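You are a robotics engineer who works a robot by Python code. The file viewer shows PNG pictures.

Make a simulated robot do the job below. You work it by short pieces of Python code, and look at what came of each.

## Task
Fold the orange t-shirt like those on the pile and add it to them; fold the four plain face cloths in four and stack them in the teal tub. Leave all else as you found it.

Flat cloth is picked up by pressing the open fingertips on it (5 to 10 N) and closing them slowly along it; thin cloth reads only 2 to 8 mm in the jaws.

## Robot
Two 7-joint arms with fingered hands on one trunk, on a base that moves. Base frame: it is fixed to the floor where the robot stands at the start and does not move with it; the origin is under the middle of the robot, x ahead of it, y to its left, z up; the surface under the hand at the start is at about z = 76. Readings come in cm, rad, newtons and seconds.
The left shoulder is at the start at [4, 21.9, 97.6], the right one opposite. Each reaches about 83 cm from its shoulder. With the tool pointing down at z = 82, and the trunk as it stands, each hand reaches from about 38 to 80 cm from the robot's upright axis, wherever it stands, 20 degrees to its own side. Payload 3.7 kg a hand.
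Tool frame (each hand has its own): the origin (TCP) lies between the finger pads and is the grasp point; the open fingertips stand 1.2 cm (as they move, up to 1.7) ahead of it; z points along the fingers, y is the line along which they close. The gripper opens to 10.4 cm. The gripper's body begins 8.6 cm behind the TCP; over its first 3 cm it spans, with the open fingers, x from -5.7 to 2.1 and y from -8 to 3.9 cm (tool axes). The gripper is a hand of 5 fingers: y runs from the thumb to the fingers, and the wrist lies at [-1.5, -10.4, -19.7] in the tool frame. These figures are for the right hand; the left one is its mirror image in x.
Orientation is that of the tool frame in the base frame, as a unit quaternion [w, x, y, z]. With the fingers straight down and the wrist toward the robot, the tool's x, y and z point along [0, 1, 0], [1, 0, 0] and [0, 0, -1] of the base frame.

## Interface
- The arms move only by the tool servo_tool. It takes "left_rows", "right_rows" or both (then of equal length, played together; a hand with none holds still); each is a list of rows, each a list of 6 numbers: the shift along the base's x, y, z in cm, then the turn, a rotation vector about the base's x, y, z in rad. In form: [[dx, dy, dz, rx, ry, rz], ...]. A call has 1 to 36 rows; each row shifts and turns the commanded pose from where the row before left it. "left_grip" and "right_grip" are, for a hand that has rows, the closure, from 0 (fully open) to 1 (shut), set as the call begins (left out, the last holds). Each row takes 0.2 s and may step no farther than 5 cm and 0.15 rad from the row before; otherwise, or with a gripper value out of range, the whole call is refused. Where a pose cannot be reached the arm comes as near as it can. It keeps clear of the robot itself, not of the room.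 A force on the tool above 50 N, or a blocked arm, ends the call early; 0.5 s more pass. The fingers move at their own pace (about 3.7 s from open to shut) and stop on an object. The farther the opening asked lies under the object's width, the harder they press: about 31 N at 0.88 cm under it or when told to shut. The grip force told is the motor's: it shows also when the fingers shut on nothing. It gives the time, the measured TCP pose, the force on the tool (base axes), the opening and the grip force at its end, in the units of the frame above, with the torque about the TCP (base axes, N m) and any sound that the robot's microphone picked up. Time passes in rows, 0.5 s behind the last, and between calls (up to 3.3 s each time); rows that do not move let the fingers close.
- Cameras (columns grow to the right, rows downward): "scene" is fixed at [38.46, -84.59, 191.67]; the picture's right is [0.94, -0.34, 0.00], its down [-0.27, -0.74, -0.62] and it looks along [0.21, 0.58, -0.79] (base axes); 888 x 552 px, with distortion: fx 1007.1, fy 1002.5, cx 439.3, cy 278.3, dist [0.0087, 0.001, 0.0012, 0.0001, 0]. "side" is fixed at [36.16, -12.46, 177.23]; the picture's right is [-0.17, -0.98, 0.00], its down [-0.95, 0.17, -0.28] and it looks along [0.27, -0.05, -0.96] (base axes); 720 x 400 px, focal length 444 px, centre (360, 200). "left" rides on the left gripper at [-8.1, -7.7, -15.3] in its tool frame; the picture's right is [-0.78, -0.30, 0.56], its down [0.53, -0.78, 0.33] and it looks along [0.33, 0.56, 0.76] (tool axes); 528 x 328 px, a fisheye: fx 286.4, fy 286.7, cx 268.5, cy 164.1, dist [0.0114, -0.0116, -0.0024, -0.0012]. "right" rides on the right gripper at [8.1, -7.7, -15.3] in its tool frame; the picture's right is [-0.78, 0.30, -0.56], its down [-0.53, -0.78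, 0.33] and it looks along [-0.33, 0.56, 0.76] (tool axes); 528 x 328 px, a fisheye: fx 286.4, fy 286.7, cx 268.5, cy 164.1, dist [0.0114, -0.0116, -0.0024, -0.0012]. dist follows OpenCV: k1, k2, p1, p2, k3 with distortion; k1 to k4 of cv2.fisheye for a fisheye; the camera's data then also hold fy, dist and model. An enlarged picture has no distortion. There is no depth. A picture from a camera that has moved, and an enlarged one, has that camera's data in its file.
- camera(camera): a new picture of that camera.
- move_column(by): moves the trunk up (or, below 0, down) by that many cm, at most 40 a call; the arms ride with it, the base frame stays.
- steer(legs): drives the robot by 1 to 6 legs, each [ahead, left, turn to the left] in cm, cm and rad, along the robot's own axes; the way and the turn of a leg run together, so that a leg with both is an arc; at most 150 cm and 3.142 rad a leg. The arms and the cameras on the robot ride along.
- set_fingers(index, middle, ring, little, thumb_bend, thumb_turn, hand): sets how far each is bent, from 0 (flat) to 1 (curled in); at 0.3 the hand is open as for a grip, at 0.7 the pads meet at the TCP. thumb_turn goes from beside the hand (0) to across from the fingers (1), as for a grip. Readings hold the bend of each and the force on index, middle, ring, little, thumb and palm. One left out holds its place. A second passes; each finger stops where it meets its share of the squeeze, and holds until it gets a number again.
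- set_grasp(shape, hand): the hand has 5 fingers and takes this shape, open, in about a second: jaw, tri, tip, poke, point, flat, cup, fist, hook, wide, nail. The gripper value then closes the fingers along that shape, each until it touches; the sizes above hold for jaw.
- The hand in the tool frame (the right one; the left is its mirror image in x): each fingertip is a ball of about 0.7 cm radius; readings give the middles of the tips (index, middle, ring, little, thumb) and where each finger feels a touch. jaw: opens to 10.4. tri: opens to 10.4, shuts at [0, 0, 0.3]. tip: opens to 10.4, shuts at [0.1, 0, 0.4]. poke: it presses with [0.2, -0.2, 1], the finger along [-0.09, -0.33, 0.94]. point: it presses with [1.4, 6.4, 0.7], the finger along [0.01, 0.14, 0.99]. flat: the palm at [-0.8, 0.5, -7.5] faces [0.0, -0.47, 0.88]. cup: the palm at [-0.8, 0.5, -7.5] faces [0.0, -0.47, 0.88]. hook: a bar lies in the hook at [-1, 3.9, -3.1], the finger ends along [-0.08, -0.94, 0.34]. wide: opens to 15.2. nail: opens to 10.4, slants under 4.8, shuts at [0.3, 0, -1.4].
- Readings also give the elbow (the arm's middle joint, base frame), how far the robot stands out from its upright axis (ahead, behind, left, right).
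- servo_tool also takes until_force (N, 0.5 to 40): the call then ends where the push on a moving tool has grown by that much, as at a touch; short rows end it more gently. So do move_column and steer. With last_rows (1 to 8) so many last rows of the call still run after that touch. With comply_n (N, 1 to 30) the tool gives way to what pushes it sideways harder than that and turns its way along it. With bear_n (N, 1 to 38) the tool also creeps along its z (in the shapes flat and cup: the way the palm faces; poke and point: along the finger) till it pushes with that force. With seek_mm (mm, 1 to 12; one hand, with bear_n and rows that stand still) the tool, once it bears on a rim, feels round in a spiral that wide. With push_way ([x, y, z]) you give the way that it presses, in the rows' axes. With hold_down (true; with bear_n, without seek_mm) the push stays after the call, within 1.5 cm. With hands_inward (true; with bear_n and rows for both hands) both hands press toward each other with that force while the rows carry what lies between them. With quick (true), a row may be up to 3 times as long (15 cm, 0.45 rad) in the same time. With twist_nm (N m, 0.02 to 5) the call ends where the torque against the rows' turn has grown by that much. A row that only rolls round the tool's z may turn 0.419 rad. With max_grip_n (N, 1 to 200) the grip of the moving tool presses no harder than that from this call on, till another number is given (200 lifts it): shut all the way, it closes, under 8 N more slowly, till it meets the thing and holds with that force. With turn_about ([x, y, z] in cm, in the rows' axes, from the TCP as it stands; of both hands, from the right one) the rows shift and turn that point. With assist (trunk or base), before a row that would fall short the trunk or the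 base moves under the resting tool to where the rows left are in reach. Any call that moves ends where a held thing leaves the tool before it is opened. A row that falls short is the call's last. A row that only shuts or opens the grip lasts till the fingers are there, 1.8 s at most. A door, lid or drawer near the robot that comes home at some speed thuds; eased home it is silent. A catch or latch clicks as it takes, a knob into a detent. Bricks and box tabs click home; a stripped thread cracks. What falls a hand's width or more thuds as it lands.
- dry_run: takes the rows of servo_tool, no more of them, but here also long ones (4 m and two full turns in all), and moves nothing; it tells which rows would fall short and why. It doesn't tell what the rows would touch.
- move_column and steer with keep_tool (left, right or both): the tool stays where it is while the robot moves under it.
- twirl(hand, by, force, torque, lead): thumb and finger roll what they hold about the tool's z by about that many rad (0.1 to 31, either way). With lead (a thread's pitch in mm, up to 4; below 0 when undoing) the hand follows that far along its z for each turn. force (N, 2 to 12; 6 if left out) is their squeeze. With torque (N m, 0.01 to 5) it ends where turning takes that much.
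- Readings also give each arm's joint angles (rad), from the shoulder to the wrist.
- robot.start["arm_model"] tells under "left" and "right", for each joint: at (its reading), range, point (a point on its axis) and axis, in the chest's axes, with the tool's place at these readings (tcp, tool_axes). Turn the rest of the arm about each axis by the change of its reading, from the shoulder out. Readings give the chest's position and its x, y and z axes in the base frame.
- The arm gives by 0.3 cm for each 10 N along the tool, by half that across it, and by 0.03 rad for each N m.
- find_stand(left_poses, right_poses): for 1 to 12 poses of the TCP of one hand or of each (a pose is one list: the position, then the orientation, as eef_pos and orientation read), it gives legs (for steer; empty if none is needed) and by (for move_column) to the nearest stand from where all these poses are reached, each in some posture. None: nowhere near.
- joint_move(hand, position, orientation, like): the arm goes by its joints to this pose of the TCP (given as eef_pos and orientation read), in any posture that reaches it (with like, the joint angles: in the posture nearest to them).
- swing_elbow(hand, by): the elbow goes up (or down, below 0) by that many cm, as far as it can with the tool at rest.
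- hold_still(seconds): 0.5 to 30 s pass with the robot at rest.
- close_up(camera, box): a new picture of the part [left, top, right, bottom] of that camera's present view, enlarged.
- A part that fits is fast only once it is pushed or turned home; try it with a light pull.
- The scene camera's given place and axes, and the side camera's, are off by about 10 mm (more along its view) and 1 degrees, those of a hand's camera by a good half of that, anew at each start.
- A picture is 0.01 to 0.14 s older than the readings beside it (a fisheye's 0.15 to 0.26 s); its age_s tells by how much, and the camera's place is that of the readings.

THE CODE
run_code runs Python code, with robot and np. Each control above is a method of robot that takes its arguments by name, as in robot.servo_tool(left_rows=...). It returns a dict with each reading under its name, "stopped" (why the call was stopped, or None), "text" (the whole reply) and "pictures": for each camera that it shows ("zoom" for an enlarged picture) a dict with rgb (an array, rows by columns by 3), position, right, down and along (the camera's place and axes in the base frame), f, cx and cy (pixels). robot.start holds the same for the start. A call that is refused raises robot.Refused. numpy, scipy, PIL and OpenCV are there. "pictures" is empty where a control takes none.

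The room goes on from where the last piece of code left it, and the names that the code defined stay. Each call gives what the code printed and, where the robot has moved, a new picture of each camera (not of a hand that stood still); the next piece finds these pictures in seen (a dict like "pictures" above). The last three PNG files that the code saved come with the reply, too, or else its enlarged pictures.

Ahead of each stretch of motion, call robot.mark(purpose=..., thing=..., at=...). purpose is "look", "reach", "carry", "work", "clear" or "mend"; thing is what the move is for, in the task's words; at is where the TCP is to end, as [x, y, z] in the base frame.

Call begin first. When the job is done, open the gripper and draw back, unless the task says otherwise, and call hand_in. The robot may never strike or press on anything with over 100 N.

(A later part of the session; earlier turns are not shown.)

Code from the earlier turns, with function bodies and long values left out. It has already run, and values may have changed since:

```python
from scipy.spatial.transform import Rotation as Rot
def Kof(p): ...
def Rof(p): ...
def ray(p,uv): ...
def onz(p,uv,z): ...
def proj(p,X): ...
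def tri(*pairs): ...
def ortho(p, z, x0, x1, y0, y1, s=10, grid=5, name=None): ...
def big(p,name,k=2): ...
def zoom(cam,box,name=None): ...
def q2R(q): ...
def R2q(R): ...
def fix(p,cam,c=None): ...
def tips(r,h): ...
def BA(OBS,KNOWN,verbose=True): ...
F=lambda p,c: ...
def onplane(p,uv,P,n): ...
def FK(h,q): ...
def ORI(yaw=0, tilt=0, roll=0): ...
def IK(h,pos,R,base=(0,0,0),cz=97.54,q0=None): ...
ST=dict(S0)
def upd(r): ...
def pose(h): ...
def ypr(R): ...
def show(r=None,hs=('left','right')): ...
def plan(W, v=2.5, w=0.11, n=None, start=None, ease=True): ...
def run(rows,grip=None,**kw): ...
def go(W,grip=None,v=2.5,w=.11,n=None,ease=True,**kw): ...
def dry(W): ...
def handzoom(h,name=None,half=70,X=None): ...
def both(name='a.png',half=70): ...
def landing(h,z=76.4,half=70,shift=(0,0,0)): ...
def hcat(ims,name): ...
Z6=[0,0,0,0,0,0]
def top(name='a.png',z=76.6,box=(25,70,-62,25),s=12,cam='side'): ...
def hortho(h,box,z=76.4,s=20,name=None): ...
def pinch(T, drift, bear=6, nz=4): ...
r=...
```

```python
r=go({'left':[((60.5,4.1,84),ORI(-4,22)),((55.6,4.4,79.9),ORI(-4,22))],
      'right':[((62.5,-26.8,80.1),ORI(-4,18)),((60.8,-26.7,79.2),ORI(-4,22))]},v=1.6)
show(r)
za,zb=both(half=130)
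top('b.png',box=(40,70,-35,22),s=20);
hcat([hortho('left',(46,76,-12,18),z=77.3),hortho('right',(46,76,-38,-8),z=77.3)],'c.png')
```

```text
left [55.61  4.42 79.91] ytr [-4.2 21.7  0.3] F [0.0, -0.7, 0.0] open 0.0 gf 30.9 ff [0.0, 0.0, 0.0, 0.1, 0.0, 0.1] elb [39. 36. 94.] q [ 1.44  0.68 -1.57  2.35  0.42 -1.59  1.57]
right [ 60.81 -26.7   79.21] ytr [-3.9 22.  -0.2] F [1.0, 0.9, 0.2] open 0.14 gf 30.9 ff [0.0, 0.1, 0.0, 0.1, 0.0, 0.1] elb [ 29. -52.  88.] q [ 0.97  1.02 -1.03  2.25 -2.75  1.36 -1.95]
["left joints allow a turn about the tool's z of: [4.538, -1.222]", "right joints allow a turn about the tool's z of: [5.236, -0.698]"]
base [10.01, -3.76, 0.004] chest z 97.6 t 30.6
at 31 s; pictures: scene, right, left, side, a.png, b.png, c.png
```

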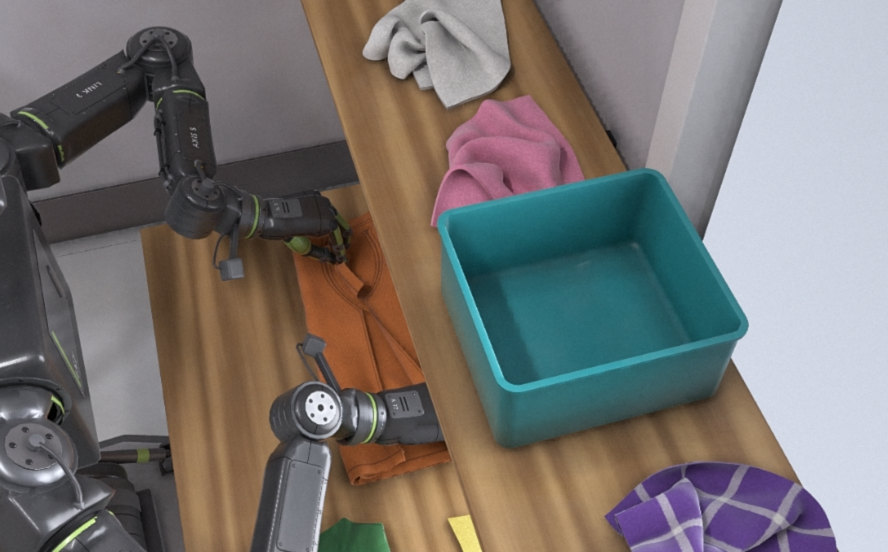

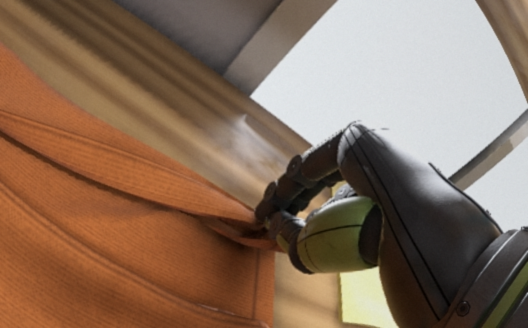

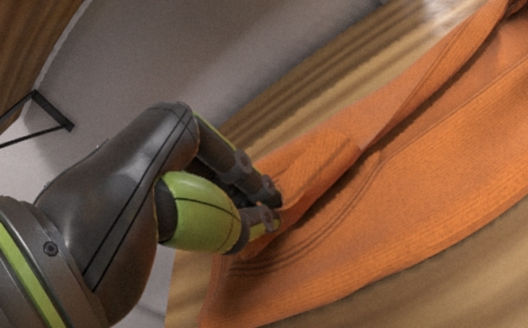

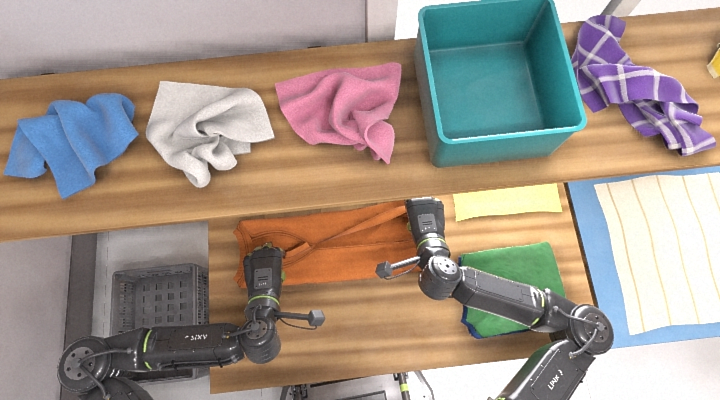

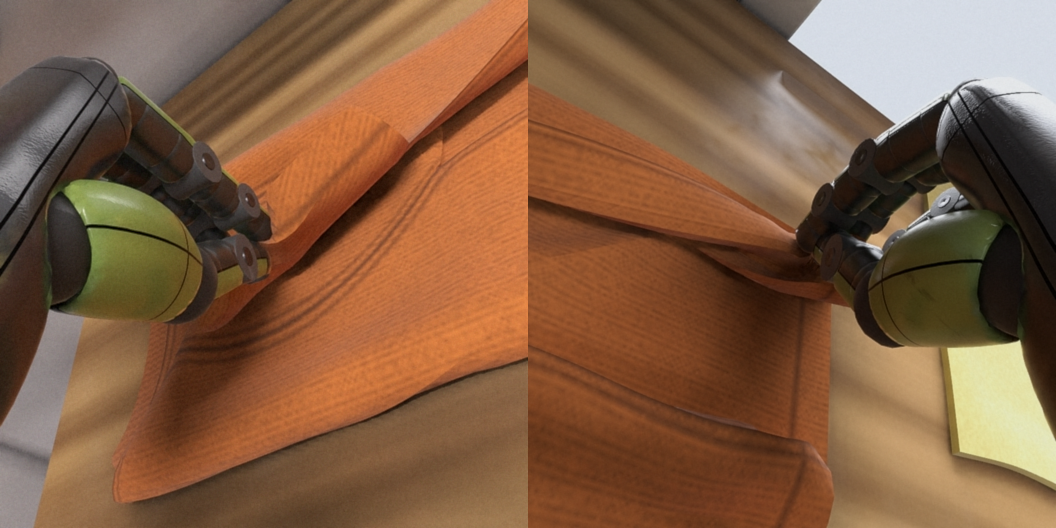

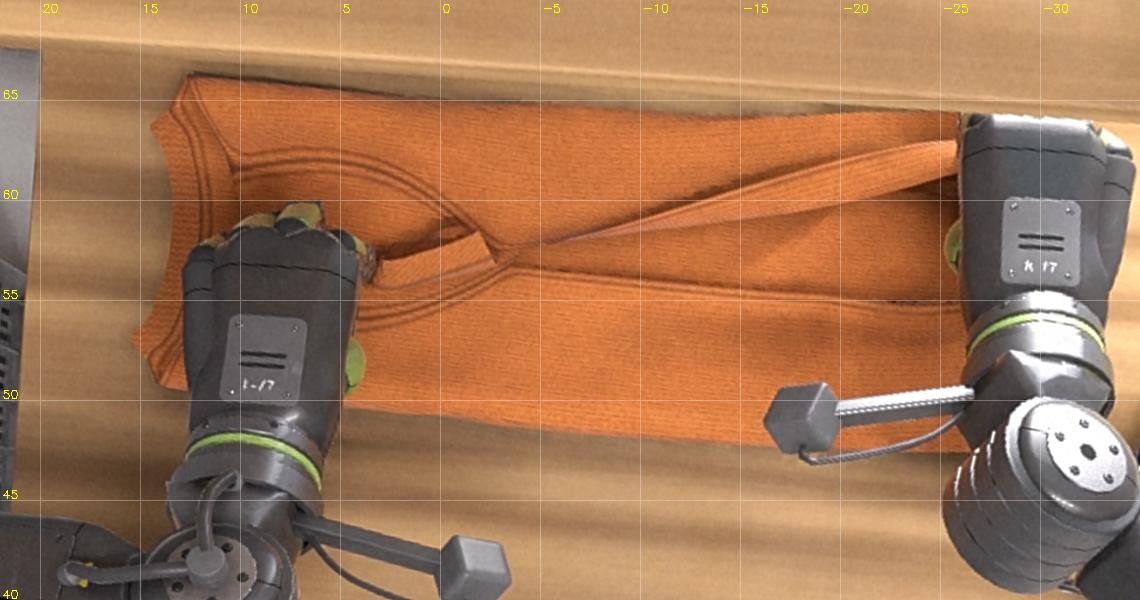

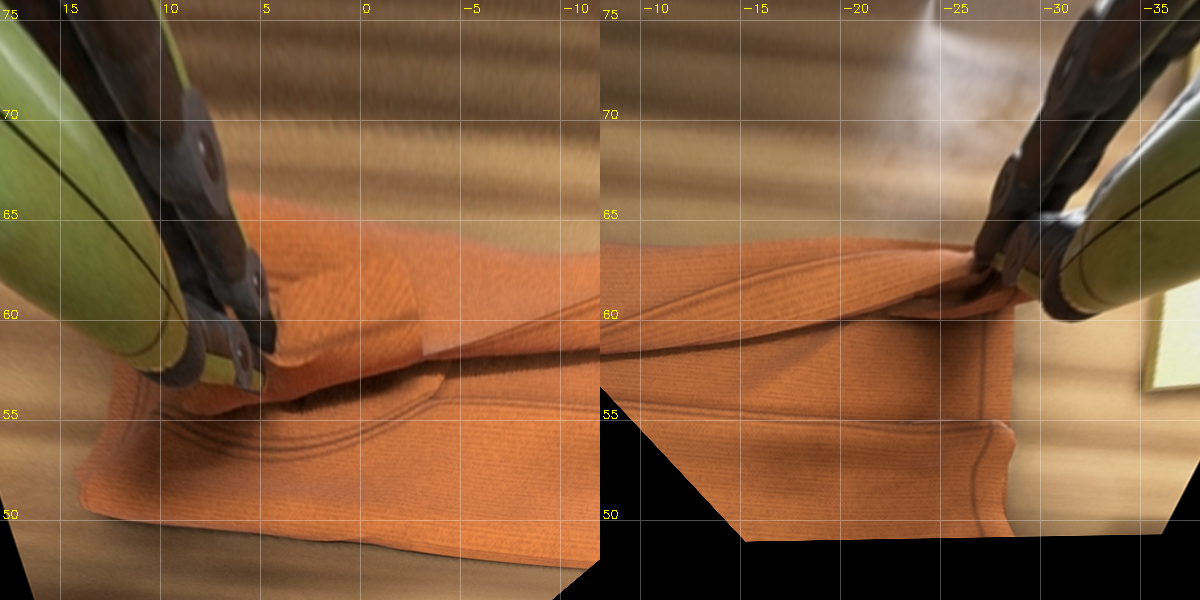

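```python
r=go({'left':[((58.0,4.2,80.6),ORI(-4,20))]},v=1.0)
show(r,['left'])
top('b.png',box=(40,70,-35,22),s=20);
```

```text
left [58.06  4.14 80.57] ytr [-4.  20.4 -0.3] F [-0.1, -0.2, 0.0] open 0.0 gf 31.2 ff [0.1, 0.0, 0.0, 0.0, 0.0, 0.1] elb [40. 36. 95.] q [ 1.48  0.68 -1.56  2.26  0.49 -1.52  1.53]
["left joints allow a turn about the tool's z of: [4.363, -1.396]"]
base [10.0, -3.76, 0.004] chest z 97.44 t 31.5
at 32 s; pictures: scene, left, side, b.png
```

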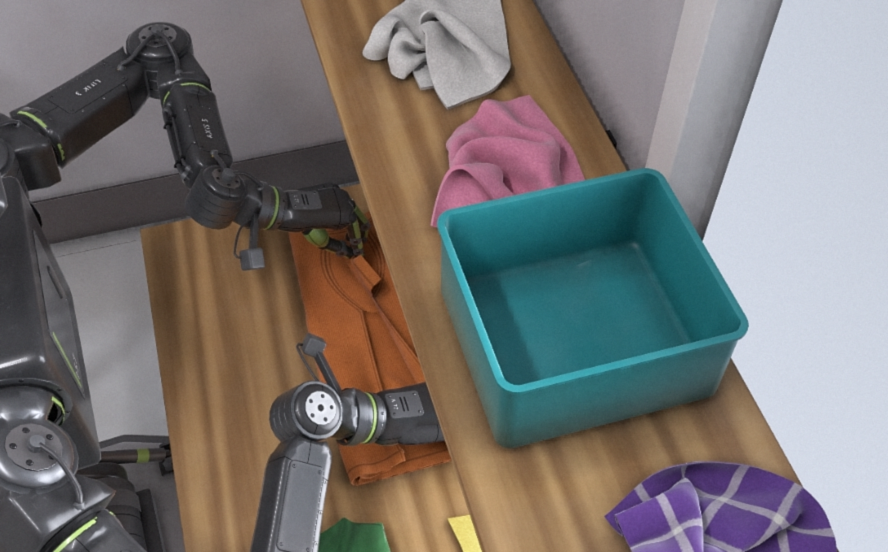

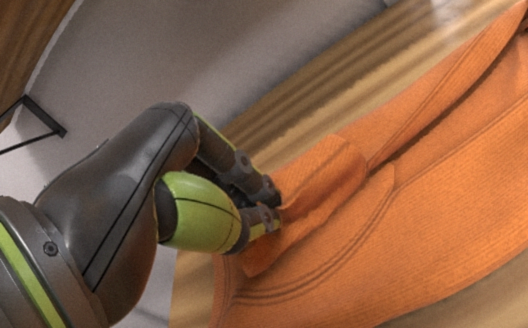

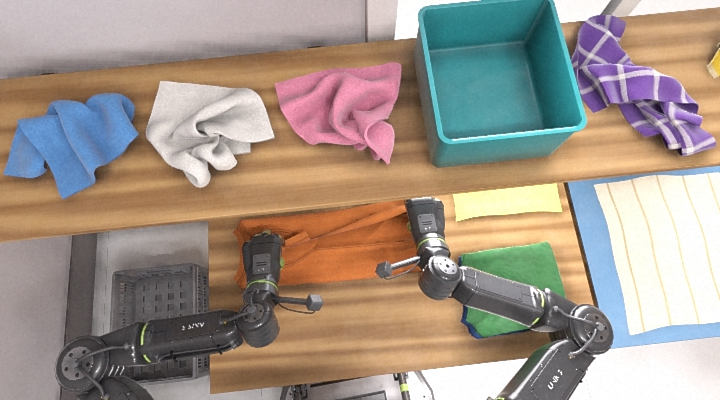

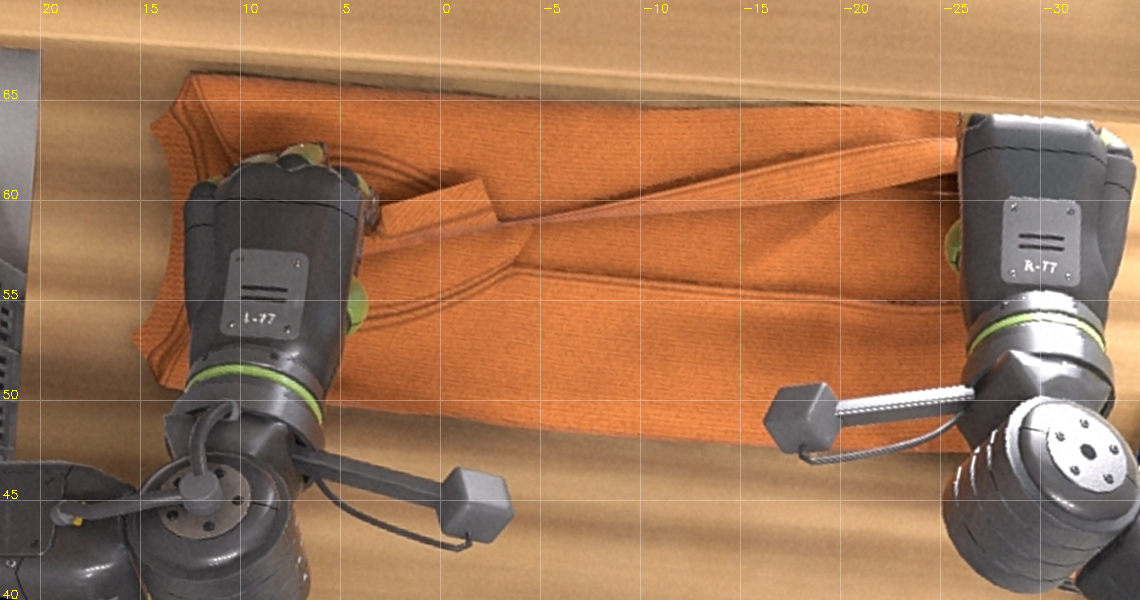

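```python
robot.mark(purpose='clear',thing='orange t-shirt',at=[54.5,4.4,80])
r=go({'left':[((54.6,4.4,80.0),ORI(-4,10))],'right':[((58.6,-26.6,79.5),ORI(-4,10))]},grip=.66,n=7)
show(r)
za,zb=both(half=130)
top('b.png',box=(40,70,-35,22),s=20);
```

```text
left [54.58  4.45 80.02] ytr [-3.9  9.9  0.3] F [-0.3, 0.0, 0.0] open 3.63 gf 0.1 ff [0.0, 0.0, 0.0, 0.0, 0.1, 0.0] elb [40. 36. 96.] q [ 1.5   0.67 -1.49  2.27  0.74 -1.59  1.49]
right [ 58.64 -26.62  79.48] ytr [-4.   9.8  0.1] F [0.8, 0.0, 0.2] open 3.51 gf 0.1 ff [0.0, 0.0, 0.0, 0.0, 0.0, 0.0] elb [ 31. -52.  90.] q [ 1.07  1.   -0.99  2.21 -2.44  1.49 -2.03]
["left joints allow a turn about the tool's z of: [4.189, -1.571]", "right joints allow a turn about the tool's z of: [5.236, -0.698]"]
base [10.0, -3.76, 0.004] chest z 97.44 t 33.4
at 33 s; pictures: scene, right, left, side, a.png, b.png
```

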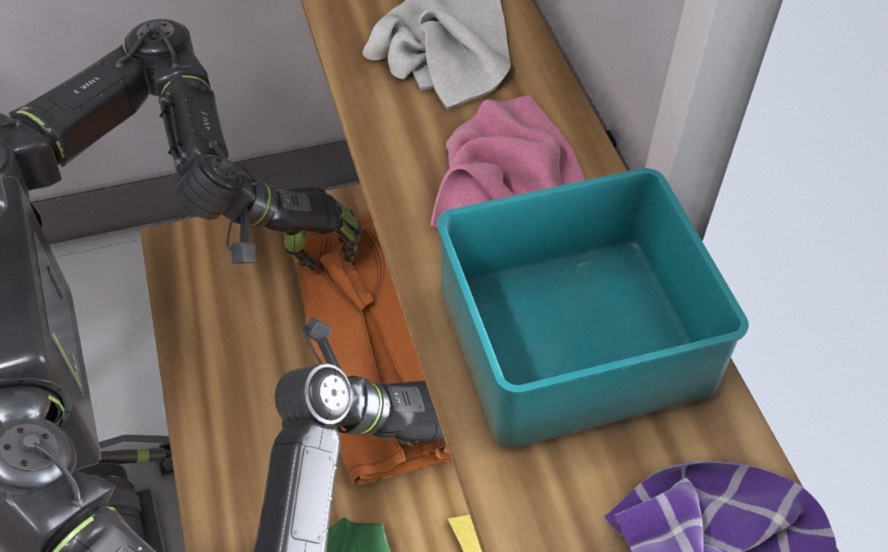

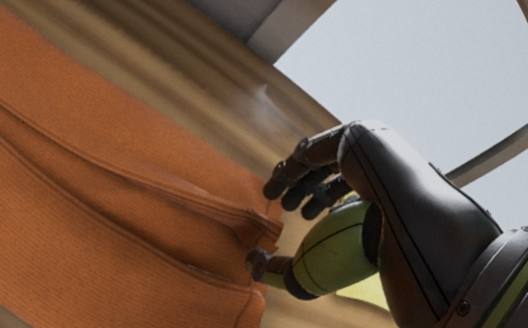

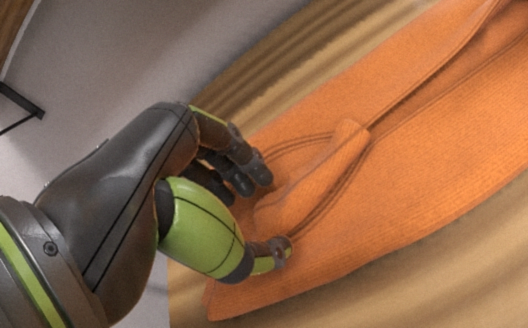

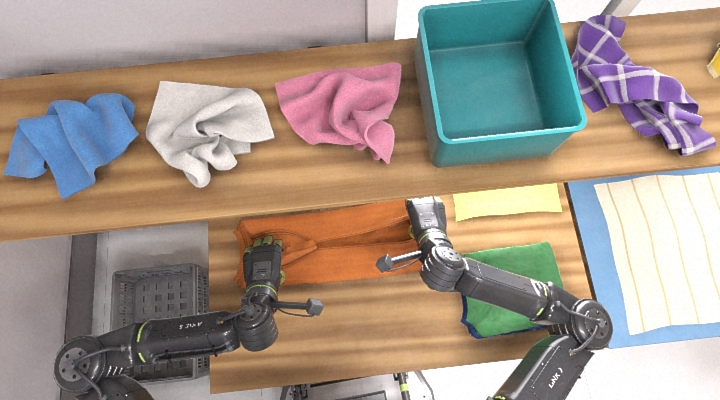

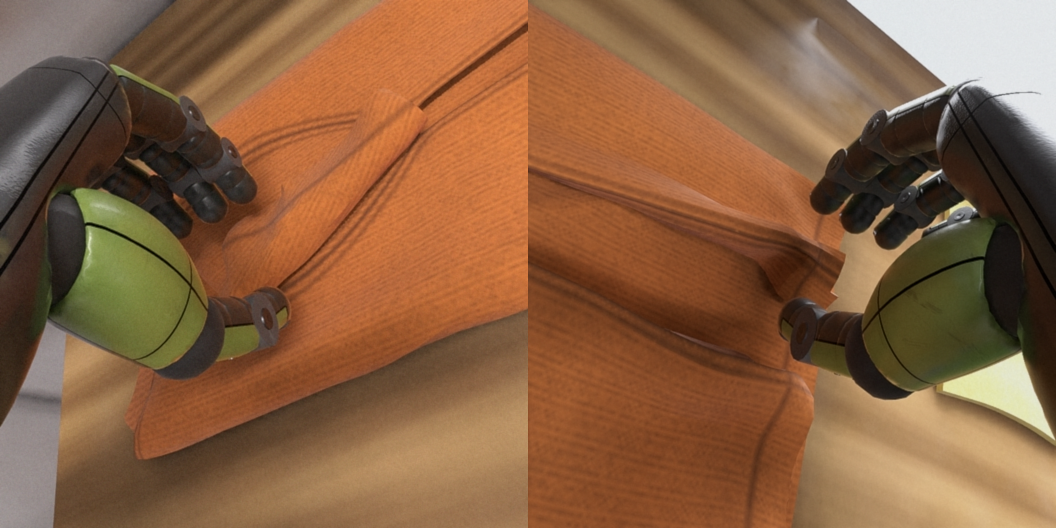

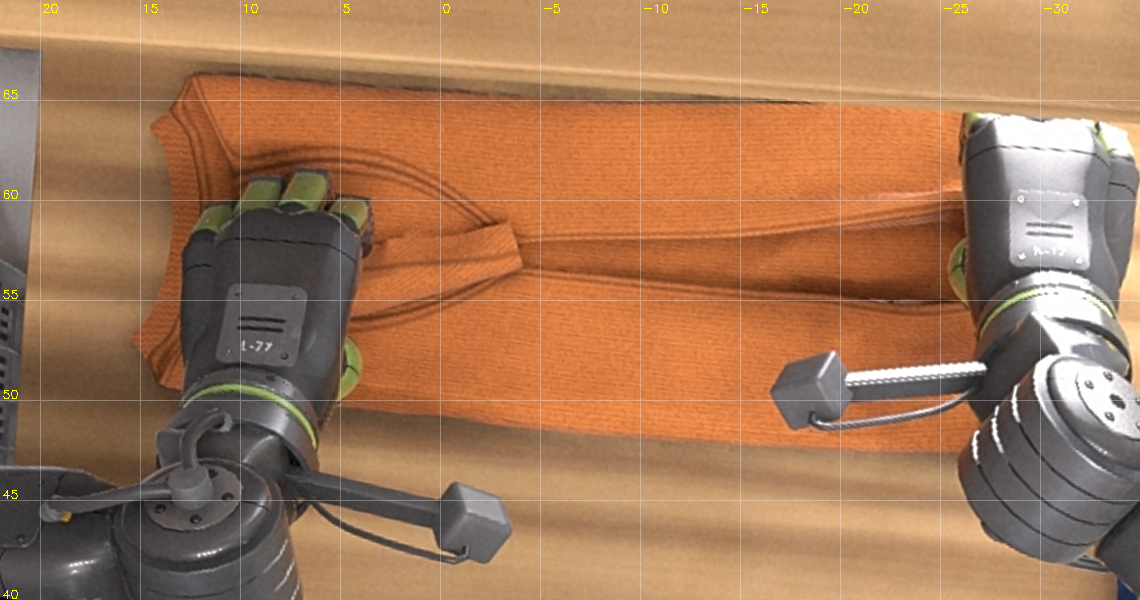

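```python
aW=np.radians(-3.7);eU=np.array([np.cos(aW),np.sin(aW),0]);eV=np.array([-np.sin(aW),np.cos(aW),0])
def dbox(P,c0,lo,hi,eu=eU,ev=eV):
    d=np.array(P)-c0;q=np.c_[d@eu,d@ev,d[:,2]]
    e=np.maximum(np.maximum(np.array(lo)-q,q-np.array(hi)),0);return np.linalg.norm(e,axis=1)
def dseg(P,a,b):
    a=np.array(a,float);b=np.array(b,float);t=np.clip(((P-a)@(b-a))/((b-a)@(b-a)),0,1);return np.linalg.norm(P-a-t[:,None]*(b-a),axis=1)
def spheres(h,p,R,elb=None):
    m=1 if h=='right' else -1
    L=[((-1.5,-10.4,-19.7),4.8),((-1.5,-7,-15),4),((-1.5,-3.5,-11),4),((0,1,-7.5),3),((-3.5,1,-7.5),3),((0,3,-3.5),1.6),((-3.5,3,-4),1.6),((0,-4.2,-6),2),((8.5,-8.3,-16.2),2.4),((4,-8,-16),1.5)]
    P=np.array([np.array(p)+R@(np.array(c)*[m,1,1]) for c,r in L]);rr=[r for c,r in L]
    if elb is not None:
        w=P[0];P=np.r_[P,[w+(np.array(elb)-w)*t for t in np.linspace(.15,1,7)]];rr+= [4.3]*5+[5,5.8]
    return P,np.array(rr)
def room(P,rr):
    o={}
    o['shelf']=(dbox(P,np.array([57.3,0,0]),(0,-120,107.2),(30,80,109.2))-rr).min()
    o['wall']=(dbox(P,np.array([86.8,0,0]),(0,-150,0),(30,150,250))-rr).min()
    o['brk']=min((dseg(P,(66,-10,106.8),(86,-11.3,97.6))-rr-.7).min(),(dseg(P,(62,-9.8,106.9),(86,-11.3,106.9))-rr-.7).min())
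    o['table']=(dbox(P,np.array([28.6,0,0]),(0,-120,70),(58,22.5,76))-rr).min()
    o['tub']=(dbox(P,np.array([59.6,-25.5,0]),(0,-21.7,109),(23,0,120))-rr).min()
    return o
def sim(W,base=None,cz=None,start=None,v=2.5,w=.11,q0=None,quiet=False,skip=()):
    rows=plan(W,v,w,start=start);base=ST['robot x, y, heading'] if base is None else base;cz=ST['chest position'][2] if cz is None else cz
    S={};res={}
    for h in ('left','right'):
        if h not in rows:
            if start is None: S[h]=None
            continue
        p,R=pose(h) if start is None else start[h];p=np.array(p,float);q=np.array(ST[h+'_joint angles']) if q0 is None else q0[h];best={};S[h]=[];em=0
        for i,rw in enumerate(rows[h]):
            p=p+rw[:3];R=Rot.from_rotvec(rw[3:]).as_matrix()@R
            q,e,pts=IK(h,p,R,base,cz,q);em=max(em,e)
            P,rr=spheres(h,p,R,pts[3]);S[h].append((P,rr))
            for k,x in room(P,rr).items():
                if k not in best or x<best[k][0]: best[k]=(round(float(x),1),i)
        res[h]=q
        print(h,'rows',len(rows[h]),'ikerr',round(em,1),{k:x for k,x in best.items() if x[0]<6 and k not in skip},'q',q.round(2),'elb',pts[3].round(0))
    for h in S:
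        if S[h] is None: S[h]=[spheres(h,*pose(h),ST[h+'_elbow'])]*len(next(iter(rows.values())))
    if len(S)==2:
        d=[(np.linalg.norm(a[0][:,None]-b[0][None],axis=2)-a[1][:,None]-b[1][None]).min() for a,b in zip(S['left'],S['right'])]
        print('hands apart',round(min(d),1),int(np.argmin(d)))
    return res
W1={'left':[((54.0,4.4,79.7),ORI(-4,-10)),((49.5,4.7,79.6),ORI(-4,-10)),((49,6.5,82),ORI(-20,-3))],
    'right':[((58.6,-27.2,78.9),ORI(-4,-10)),((54.3,-27,78.8),ORI(-4,-10)),((54,-24,81.5),ORI(10,0))]}
qq=sim(W1,v=1.3)
st={h:W1[h][-1] for h in W1}
W2={'left':[((51,10,82),ORI(-60,0)),((52.3,11.2,80.3),ORI(-94,0))],'right':[((59,-7,81.5),ORI(50,12)),((64.5,9.5,80.3),ORI(86,0))]}
qq=sim(W2,start=st,q0=qq)
st={'left':((52.3,10.2,77.5),ORI(-94)),'right':((64.5,8.5,77.5),ORI(86))}
W3={'left':[((52,6,83.5),ORI(-94,0,-8)),((50.8,-7,88),ORI(-94,-5,-14)),((49.8,-19,85),ORI(-94,-12,-10)),((49.4,-25,80.5),ORI(-94,-15,0))],
    'right':[((64.2,4.5,83),ORI(86,18,8)),((63.3,-8,87.5),ORI(86,35,12)),((62.6,-20,84.5),ORI(86,30,8)),((62.4,-26,80.5),ORI(86,22,0))]}
qq=sim(W3,start=st,q0=qq)
print(ORI(86,0,12)@np.array([-1.5,-10.4,-19.7]),ORI(-94,0,-12)@np.array([1.5,-10.4,-19.7]))
```

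```text
left rows 12 ikerr 0.0 {'table': (4.9, 6)} q [ 1.54  0.8  -1.35  2.32  1.15 -1.49  1.15] elb [37. 40. 97.]
right rows 12 ikerr 0.0 {'shelf': (3.5, 4), 'table': (4.1, 6)} q [ 1.14  1.01 -0.92  2.24 -2.1   1.54 -2.25] elb [ 31. -52.  91.]
hands apart 10.3 0
left rows 17 ikerr 0.0 {'shelf': (3.5, 16)} q [ 1.36  0.9  -1.21  1.81  1.94 -1.32 -0.78] elb [35. 42. 94.]
right rows 17 ikerr 10.7 {'shelf': (0.4, 16), 'brk': (0.9, 16)} q [ 1.86  0.13 -1.94  1.54 -1.57  0.55 -2.95] elb [ 45. -28. 106.]
hands apart 2.4 14
left rows 20 ikerr 0.0 {'shelf': (-4.8, 9), 'brk': (0.7, 13), 'table': (4.7, 0)} q [ 1.66 -0.26 -1.52  1.12  1.73 -1.26 -0.27] elb [ 44.   8. 100.]
right rows 20 ikerr 14.1 {'shelf': (-1.1, 7), 'brk': (1.7, 3), 'table': (4.7, 0), 'tub': (2.1, 7)} q [ 1.88  0.69 -2.52  1.05 -2.81 -1.27 -1.95] elb [ 39. -45. 104.]
hands apart 2.8 1
[  4.824063   -10.76272709  18.9576402 ] [ 6.27499765  9.98660516 18.9576402 ]
at 33 s; pictures: none, as the robot has not moved
```

```python
robot.mark(purpose='work',thing='orange t-shirt, smooth the flaps',at=[49.5,4.7,79.6])
W1={'left':[((54.0,4.4,79.7),ORI(-4,-10)),((49.5,4.7,79.6),ORI(-4,-10)),((48,8,82.5),ORI(-20,-3))],
    'right':[((58.6,-27.2,78.9),ORI(-4,-10)),((54.3,-27,78.8),ORI(-4,-10)),((52.5,-26.5,82.5),ORI(5,3))]}
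r=go(W1,v=1.3,grip=.69);show(r)
top('b.png',box=(40,70,-35,22),s=20);
def jsim(h,qa,qb,base=None,cz=None):
    base=ST['robot x, y, heading'] if base is None else base;cz=ST['chest position'][2] if cz is None else cz
    Rb=Rot.from_euler('z',base[2]).as_matrix();o=np.array([base[0]+.16,base[1],cz]);T=[];best={};oh='left' if h=='right' else 'right'
    B=spheres(oh,*pose(oh),ST[oh+'_elbow']);ap=99
    for t in np.linspace(0,1,25):
        p,R,pts,_=FK(h,qa+(qb-qa)*t);p=Rb@p+o;R=Rb@R;T.append(p)
        P,rr=spheres(h,p,R,Rb@pts[3]+o)
        ap=min(ap,(np.linalg.norm(P[:,None]-B[0][None],axis=2)-rr[:,None]-B[1][None]).min())
        for k,x in room(P,rr).items(): best[k]=round(min(best.get(k,99),x),1)
    T=np.array(T);print('dev',dseg(T,T[0],T[-1]).max().round(1),'zmin',T[:,2].min().round(1),'xmax',T[:,0].max().round(1),best,'other arm',round(ap,1))
b=ST['robot x, y, heading']
for A,B in [(((48,-26,87),ORI(20,20)),((48,-12,86),ORI(70,20))),(((48,-24,92),ORI(30,40)),((48,-12,90),ORI(70,40))),(((47,-22,96),ORI(40,50)),((47,-12,94),ORI(70,50)))]:
    qa,e,_=IK('right',*A,b,97.5,ST['right_joint angles'])
    q0=qa.copy();q0[4]+=np.pi;q0[5]*=-1;q0[6]+=np.pi
    qb,e2,_=IK('right',*B,b,97.5,q0);print(qa.round(2),round(e,1),qb.round(2),round(e2,1));jsim('right',qa,qb)
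```

```text
left [47.88  8.01 82.55] ytr [-19.9  -2.9  -0.1] F [-0.2, -0.3, 0.1] open 3.02 gf 0.1 ff [0.0, 0.1, 0.0, 0.0, 0.0, 0.0] elb [35. 41. 98.] q [ 1.56  0.89 -1.34  2.37  1.19 -1.47  1.13]
right [ 52.42 -26.49  82.52] ytr [ 4.9  3.  -0. ] F [0.1, 0.1, 0.0] open 3.33 gf 0.1 ff [0.0, 0.0, 0.0, 0.0, 0.0, 0.0] elb [ 29. -54.  92.] q [ 1.13  1.11 -0.89  2.34 -2.12  1.54 -2.15]
["left joints allow a turn about the tool's z of: [4.014, -2.443]", "right joints allow a turn about the tool's z of: [5.411, -0.524]"]
base [10.01, -3.76, 0.004] chest z 97.44 t 36.5
[ 1.04  1.5  -0.77  2.46 -1.95  0.98 -2.41] 2.8 [ 1.04  1.01 -0.81  2.25  1.63 -0.98 -0.1 ] 0.0
dev 25.5 zmin 85.9 xmax 60.7 {'shelf': np.float64(0.1), 'wall': np.float64(26.9), 'brk': np.float64(6.2), 'table': np.float64(7.8), 'tub': np.float64(5.5)} other arm 13.4
[ 1.08  1.72 -0.95  2.46 -1.97  0.33 -2.54] 3.6 [ 0.88  1.19 -0.75  2.29  1.92 -0.56 -0.42] 0.0
dev 15.7 zmin 89.7 xmax 59.1 {'shelf': np.float64(3.3), 'wall': np.float64(28.1), 'brk': np.float64(11.0), 'table': np.float64(8.5), 'tub': np.float64(7.4)} other arm 14.3
[ 0.59  1.91 -0.58  2.46 -1.8  -0.14 -2.7 ] 2.6 [-0.4   2.25  0.17  2.33  1.27  0.67  0.48] 0.0
dev 5.2 zmin 90.1 xmax 50.0 {'shelf': np.float64(6.4), 'wall': np.float64(31.8), 'brk': np.float64(12.9), 'table': np.float64(11.2), 'tub': np.float64(10.5)} other arm 13.5
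at 37 s; pictures: scene, right, left, side, b.png
```

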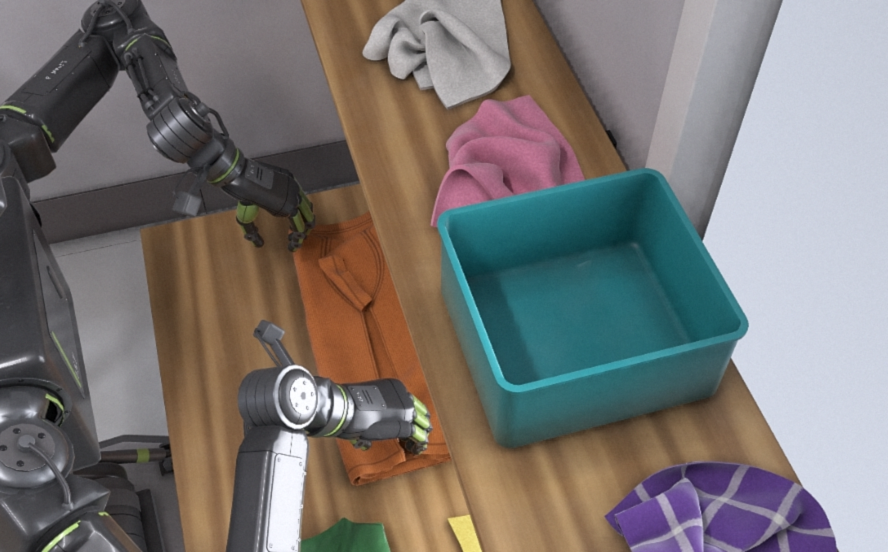

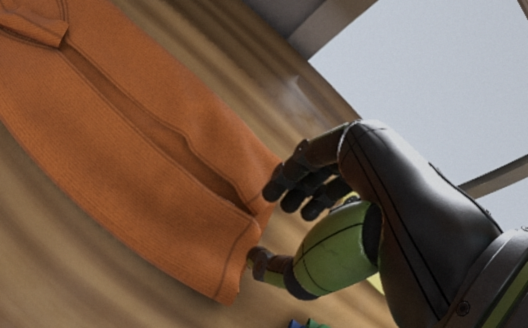

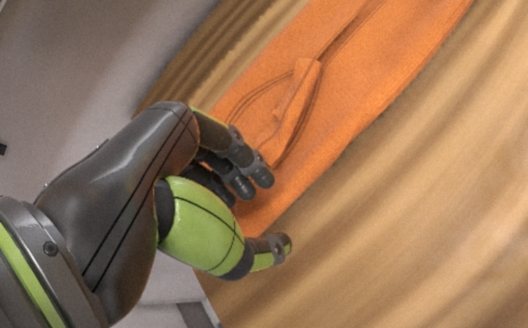

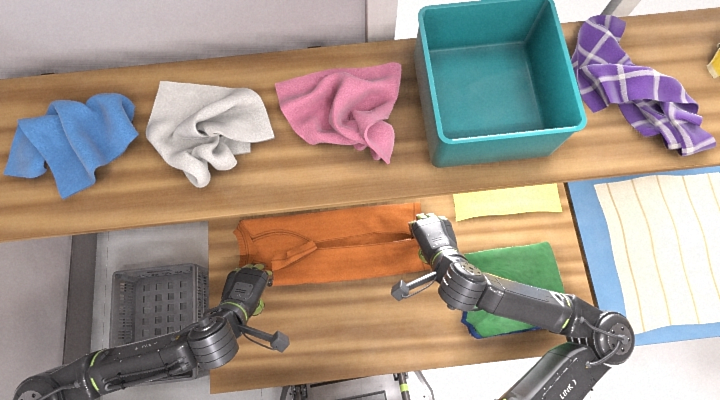

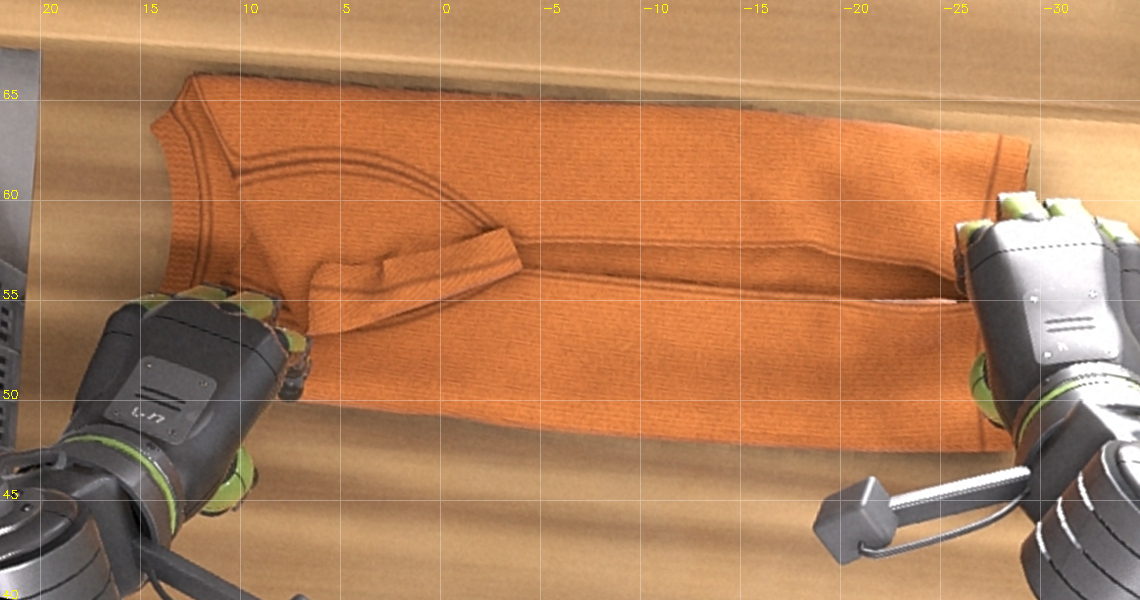

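```python
def jmetrics(h,qa,qb,B,base,cz):
    Rb=Rot.from_euler('z',base[2]).as_matrix();o=np.array([base[0]+.16,base[1],cz]);T=[];m=99;ap=99
    for t in np.linspace(0,1,13):
        p,R,pts,_=FK(h,qa+(qb-qa)*t);p=Rb@p+o;R=Rb@R;T.append(p)
        P,rr=spheres(h,p,R,Rb@pts[3]+o);P=np.r_[P,[p]];rr=np.r_[rr,2.5]
        ap=min(ap,(np.linalg.norm(P[:,None]-B[0][None],axis=2)-rr[:,None]-B[1][None]).min())
        m=min(m,*room(P,rr).values())
    T=np.array(T);return round(dseg(T,T[0],T[-1]).max(),1),round(m,1),round(ap,1)
qL,_,ptsL=IK('left',(52.3,11.2,80.5),ORI(-94),b,97.5,ST['left_joint angles']);BL=spheres('left',(52.3,11.2,80.5),ORI(-94),ptsL[3])
out=[]
for A in [((50,-18,86),(35,25)),((50,-16,88),(40,35)),((48,-14,88),(45,35)),((48,-12,90),(50,40)),((46,-12,88),(50,30))]:
    qa,e,_=IK('right',A[0],ORI(*A[1]),b,97.5,ST['right_joint angles'])
    for B in [((50,-6,86),(70,25)),((48,-6,88),(70,35)),((48,-6,90),(70,42)),((46,-6,88),(80,35))]:
        q0=qa.copy();q0[4]+=np.pi;q0[5]*=-1;q0[6]+=np.pi
        qb,e2,_=IK('right',B[0],ORI(*B[1]),b,97.5,q0)
        print(A,B,qa.round(1),round(e,1),qb.round(1),round(e2,1),[float(x) for x in jmetrics('right',qa,qb,BL,b,97.5)])
```

```text
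((50, -18, 86), (35, 25)) ((50, -6, 86), (70, 25)) [ 0.9  1.2 -0.8  2.5 -2.1  0.9 -2.5] 1.3 [ 1.   0.8 -0.9  2.2  1.4 -0.9  0. ] 0.0 [24.8, -1.3, 10.4]
((50, -18, 86), (35, 25)) ((48, -6, 88), (70, 35)) [ 0.9  1.2 -0.8  2.5 -2.1  0.9 -2.5] 1.3 [ 0.9  0.9 -0.8  2.3  1.4 -0.7 -0. ] 0.0 [21.6, -0.4, 11.2]
((50, -18, 86), (35, 25)) ((48, -6, 90), (70, 42)) [ 0.9  1.2 -0.8  2.5 -2.1  0.9 -2.5] 1.3 [ 0.9  0.9 -0.7  2.3  1.5 -0.6 -0.1] 0.0 [19.3, 0.4, 11.4]
((50, -18, 86), (35, 25)) ((46, -6, 88), (80, 35)) [ 0.9  1.2 -0.8  2.5 -2.1  0.9 -2.5] 1.3 [ 0.8  0.8 -0.7  2.3  1.7 -0.9 -0.3] 0.0 [23.6, -0.6, 11.9]
((50, -16, 88), (40, 35)) ((50, -6, 86), (70, 25)) [ 0.8  1.2 -0.7  2.5 -2.2  0.7 -2.5] 1.7 [ 1.   0.8 -0.8  2.2  1.4 -1.   0. ] 0.0 [23.1, -2.5, 10.4]
((50, -16, 88), (40, 35)) ((48, -6, 88), (70, 35)) [ 0.8  1.2 -0.7  2.5 -2.2  0.7 -2.5] 1.7 [ 0.9  0.9 -0.8  2.3  1.4 -0.8 -0. ] 0.0 [21.5, 0.1, 11.2]
((50, -16, 88), (40, 35)) ((48, -6, 90), (70, 42)) [ 0.8  1.2 -0.7  2.5 -2.2  0.7 -2.5] 1.7 [ 0.8  0.9 -0.7  2.3  1.5 -0.6 -0.1] 0.0 [19.7, -0.2, 11.4]
((50, -16, 88), (40, 35)) ((46, -6, 88), (80, 35)) [ 0.8  1.2 -0.7  2.5 -2.2  0.7 -2.5] 1.7 [ 0.8  0.8 -0.6  2.3  1.7 -0.9 -0.3] 0.0 [22.5, -2.5, 11.9]
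((48, -14, 88), (45, 35)) ((50, -6, 86), (70, 25)) [ 0.8  1.2 -0.7  2.5 -2.1  0.7 -2.6] 2.5 [ 1.   0.8 -0.8  2.2  1.4 -0.9  0. ] 0.0 [23.1, -2.5, 10.4]
((48, -14, 88), (45, 35)) ((48, -6, 88), (70, 35)) [ 0.8  1.2 -0.7  2.5 -2.1  0.7 -2.6] 2.5 [ 0.9  0.9 -0.8  2.3  1.4 -0.8 -0. ] 0.0 [21.6, 0.1, 11.2]
((48, -14, 88), (45, 35)) ((48, -6, 90), (70, 42)) [ 0.8  1.2 -0.7  2.5 -2.1  0.7 -2.6] 2.5 [ 0.8  0.9 -0.7  2.3  1.5 -0.6 -0.1] 0.0 [19.9, -0.1, 11.4]
((48, -14, 88), (45, 35)) ((46, -6, 88), (80, 35)) [ 0.8  1.2 -0.7  2.5 -2.1  0.7 -2.6] 2.5 [ 0.8  0.8 -0.7  2.3  1.7 -0.9 -0.3] 0.0 [22.5, -2.3, 11.9]
((48, -12, 90), (50, 40)) ((50, -6, 86), (70, 25)) [ 0.8  1.2 -0.6  2.5 -2.1  0.6 -2.7] 1.8 [ 1.   0.8 -0.8  2.2  1.4 -0.9  0. ] 0.0 [21.6, -2.5, 10.4]
((48, -12, 90), (50, 40)) ((48, -6, 88), (70, 35)) [ 0.8  1.2 -0.6  2.5 -2.1  0.6 -2.7] 1.8 [ 0.9  0.9 -0.8  2.3  1.4 -0.8 -0. ] 0.0 [20.2, -0.0, 11.2]
((48, -12, 90), (50, 40)) ((48, -6, 90), (70, 42)) [ 0.8  1.2 -0.6  2.5 -2.1  0.6 -2.7] 1.8 [ 0.8  0.9 -0.7  2.3  1.5 -0.6 -0.1] 0.0 [19.8, -0.2, 11.4]
((48, -12, 90), (50, 40)) ((46, -6, 88), (80, 35)) [ 0.8  1.2 -0.6  2.5 -2.1  0.6 -2.7] 1.8 [ 0.8  0.8 -0.7  2.3  1.7 -0.9 -0.3] 0.0 [21.0, -2.5, 11.9]
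((46, -12, 88), (50, 30)) ((50, -6, 86), (70, 25)) [ 1.   1.1 -0.8  2.5 -1.9  0.8 -2.7] 2.5 [ 1.   0.8 -0.9  2.2  1.4 -0.9  0. ] 0.0 [24.1, -1.1, 10.4]
((46, -12, 88), (50, 30)) ((48, -6, 88), (70, 35)) [ 1.   1.1 -0.8  2.5 -1.9  0.8 -2.7] 2.5 [ 0.9  0.9 -0.8  2.3  1.4 -0.7  0. ] 0.0 [22.7, -0.6, 11.2]
((46, -12, 88), (50, 30)) ((48, -6, 90), (70, 42)) [ 1.   1.1 -0.8  2.5 -1.9  0.8 -2.7] 2.5 [ 0.9  0.9 -0.8  2.3  1.5 -0.6 -0.1] 0.0 [20.7, 0.4, 11.4]
((46, -12, 88), (50, 30)) ((46, -6, 88), (80, 35)) [ 1.   1.1 -0.8  2.5 -1.9  0.8 -2.7] 2.5 [ 0.9  0.9 -0.7  2.3  1.7 -0.8 -0.3] 0.0 [23.8, -0.7, 11.9]
at 37 s; pictures: none, as the robot has not moved
```

```python
for A in [((58,-12,87),(40,45)),((58,-14,86),(35,40)),((60,-14,86),(38,48)),((60,-16,85),(35,42))]:
    qa,e,pa=IK('right',A[0],ORI(*A[1]),b,97.5,ST['right_joint angles'])
    for B in [((60,-10,86),(50,45)),((60,-6,85),(55,38))]:
        q0=qa.copy();q0[4]+=np.pi;q0[5]*=-1;q0[6]+=np.pi
        qb,e2,pb=IK('right',B[0],ORI(*B[1]),b,97.5,q0)
        print(A,B,qa.round(1),round(e,1),pa[3].round(),qb.round(1),round(e2,1),[float(x) for x in jmetrics('right',qa,qb,BL,b,97.5)])
W={'left':[((50,10,82),ORI(-55,0,3)),((52.3,11.0,81),ORI(-94,0))],'right':[((55,-21,84),ORI(20,25)),((60,-14,86),ORI(38,48))]}
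sim(W);dry(W)
```

```text
((58, -12, 87), (40, 45)) ((60, -10, 86), (50, 45)) [ 0.8  1.  -0.8  2.3 -2.6  0.6 -2.4] 0.0 [ 28. -51.  86.] [ 1.   1.  -1.1  2.1  0.8 -0.3  0.5] 0.0 [14.0, 3.9, 10.9]
((58, -12, 87), (40, 45)) ((60, -6, 85), (55, 38)) [ 0.8  1.  -0.8  2.3 -2.6  0.6 -2.4] 0.0 [ 28. -51.  86.] [ 1.1  0.8 -1.1  2.   1.1 -0.5  0.2] 0.0 [16.4, 2.0, 10.6]
((58, -14, 86), (35, 40)) ((60, -10, 86), (50, 45)) [ 0.8  1.  -0.9  2.3 -2.6  0.7 -2.3] 0.0 [ 28. -52.  87.] [ 1.1  1.  -1.1  2.1  0.8 -0.3  0.5] 0.0 [15.1, 5.0, 11.0]
((58, -14, 86), (35, 40)) ((60, -6, 85), (55, 38)) [ 0.8  1.  -0.9  2.3 -2.6  0.7 -2.3] 0.0 [ 28. -52.  87.] [ 1.1  0.8 -1.1  2.   1.1 -0.5  0.2] 0.0 [17.6, 2.7, 10.4]
((60, -14, 86), (38, 48)) ((60, -10, 86), (50, 45)) [ 0.7  1.  -0.8  2.2 -2.7  0.5 -2.4] 0.0 [ 27. -52.  85.] [ 1.   1.  -1.1  2.1  0.8 -0.3  0.5] 0.0 [13.4, 2.8, 12.5]
((60, -14, 86), (38, 48)) ((60, -6, 85), (55, 38)) [ 0.7  1.  -0.8  2.2 -2.7  0.5 -2.4] 0.0 [ 27. -52.  85.] [ 1.   0.8 -1.   2.   1.1 -0.5  0.2] 0.0 [16.5, 2.6, 10.6]
((60, -16, 85), (35, 42)) ((60, -10, 86), (50, 45)) [ 0.8  1.1 -0.8  2.2 -2.6  0.6 -2.4] 0.0 [ 27. -53.  87.] [ 1.   1.  -1.1  2.1  0.8 -0.3  0.5] 0.0 [13.0, 4.8, 12.9]
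((60, -16, 85), (35, 42)) ((60, -6, 85), (55, 38)) [ 0.8  1.1 -0.8  2.2 -2.6  0.6 -2.4] 0.0 [ 27. -53.  87.] [ 1.1  0.8 -1.1  2.   1.1 -0.5  0.3] 0.0 [16.6, 2.9, 10.6]
left rows 15 ikerr 0.0 {'shelf': (2.9, 14)} q [ 1.39  0.9  -1.23  1.81  1.95 -1.32 -0.77] elb [35. 42. 94.]
right rows 15 ikerr 0.0 {'table': (4.3, 14)} q [ 0.78  1.04 -0.88  2.23 -2.79  0.46 -2.25] elb [ 27. -52.  86.]
hands apart 17.7 0
every row is in reach
left fingertips at the last pose, as now bent (base frame): [[51.6, 8.7, 80.5], [53.3, 8.6, 80.6], [54.9, 8.4, 81.0], [56.4, 8.1, 82.2], [52.5, 13.4, 80.7]]
right fingertips at the last pose, as now bent (base frame): [[61.1, -12.4, 87.4], [62.1, -13.8, 87.4], [63.0, -15.2, 87.7], [63.3, -16.9, 88.7], [58.9, -14.9, 84.0]]
at 37 s; pictures: scene, side
```

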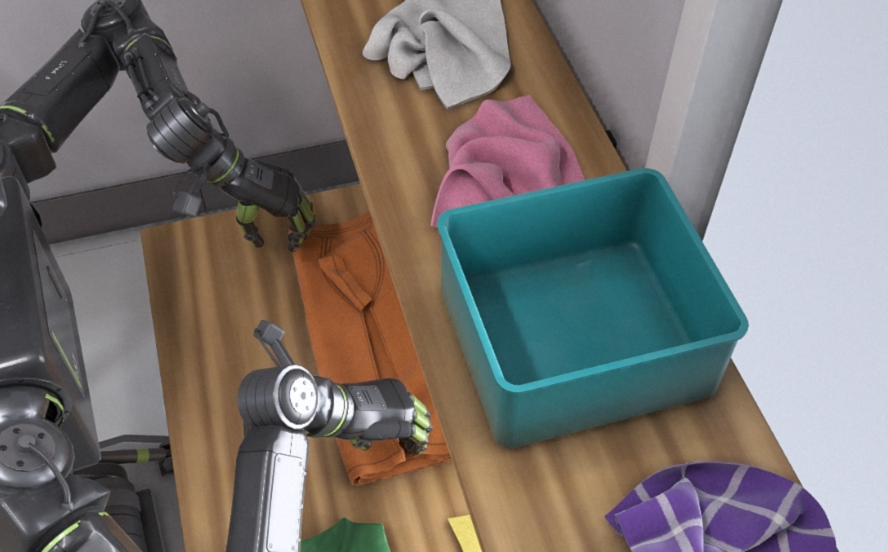

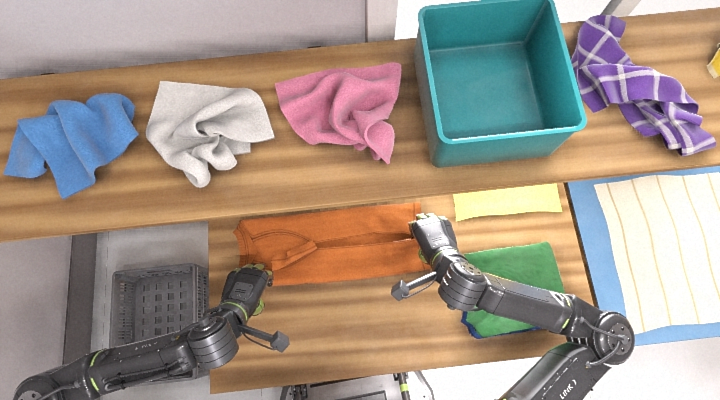

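```python
robot.mark(purpose='reach',thing='orange t-shirt, shoulders',at=[64.3,9.2,77.5])
r=upd(robot.move_column(by=4))
W={'left':[((50,10,83),ORI(-55,0,3)),((52.3,11.0,81),ORI(-94,0))],'right':[((55,-22,86.5),ORI(20,22)),((59,-15,86.5),ORI(38,43))]}
r=go(W);show(r)
b=ST['robot x, y, heading'];cz=ST['chest position'][2];BL=spheres('left',*pose('left'),ST['left_elbow'])
qa=np.array(ST['right_joint angles'])
for B in [((60,-10,86),(50,45)),((60,-8,85),(52,40)),((59,-9,85),(52,42))]:
    q0=qa.copy();q0[4]+=np.pi;q0[5]*=-1;q0[6]+=np.pi
    qb,e2,pb=IK('right',B[0],ORI(*B[1]),b,cz,q0)
    print(B,qb.round(2),round(e2,1),pb[3].round(),[float(x) for x in jmetrics('right',qa,qb,BL,b,cz)])
```

```text
left [52.31 11.   81.02] ytr [-94.1   0.2   0. ] F [-0.3, -0.3, -0.3] open 3.02 gf 0.0 ff [0.0, 0.1, 0.0, 0.0, 0.0, 0.1] elb [34. 42. 98.] q [ 1.37  0.93 -1.33  1.81  1.94 -1.22 -0.84]
right [ 59.05 -14.98  86.55] ytr [38.  43.  -0.5] F [1.9, 0.2, -0.8] open 3.33 gf 0.1 ff [0.0, 0.0, 0.0, 0.1, 0.1, 0.1] elb [ 26. -52.  89.] q [ 0.7   1.04 -0.85  2.23 -2.71  0.5  -2.37]
["left joints allow a turn about the tool's z of: [2.443, -3.316]", "right joints allow a turn about the tool's z of: [0.349, -0.349]"]
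base [10.01, -3.76, 0.004] chest z 101.48 t 41.1
((60, -10, 86), (50, 45)) [ 0.96  0.99 -1.15  2.07  0.64 -0.24  0.6 ] 0.0 [ 30. -51.  91.] [12.3, 4.5, 12.4]
((60, -8, 85), (52, 40)) [ 1.04  0.92 -1.2   2.04  0.82 -0.34  0.45] 0.0 [ 32. -50.  92.] [13.8, 4.1, 12.0]
((59, -9, 85), (52, 42)) [ 1.01  0.98 -1.21  2.08  0.73 -0.27  0.53] 0.0 [ 31. -51.  92.] [13.0, 4.5, 12.1]
at 41 s; pictures: scene, right, left, side
```

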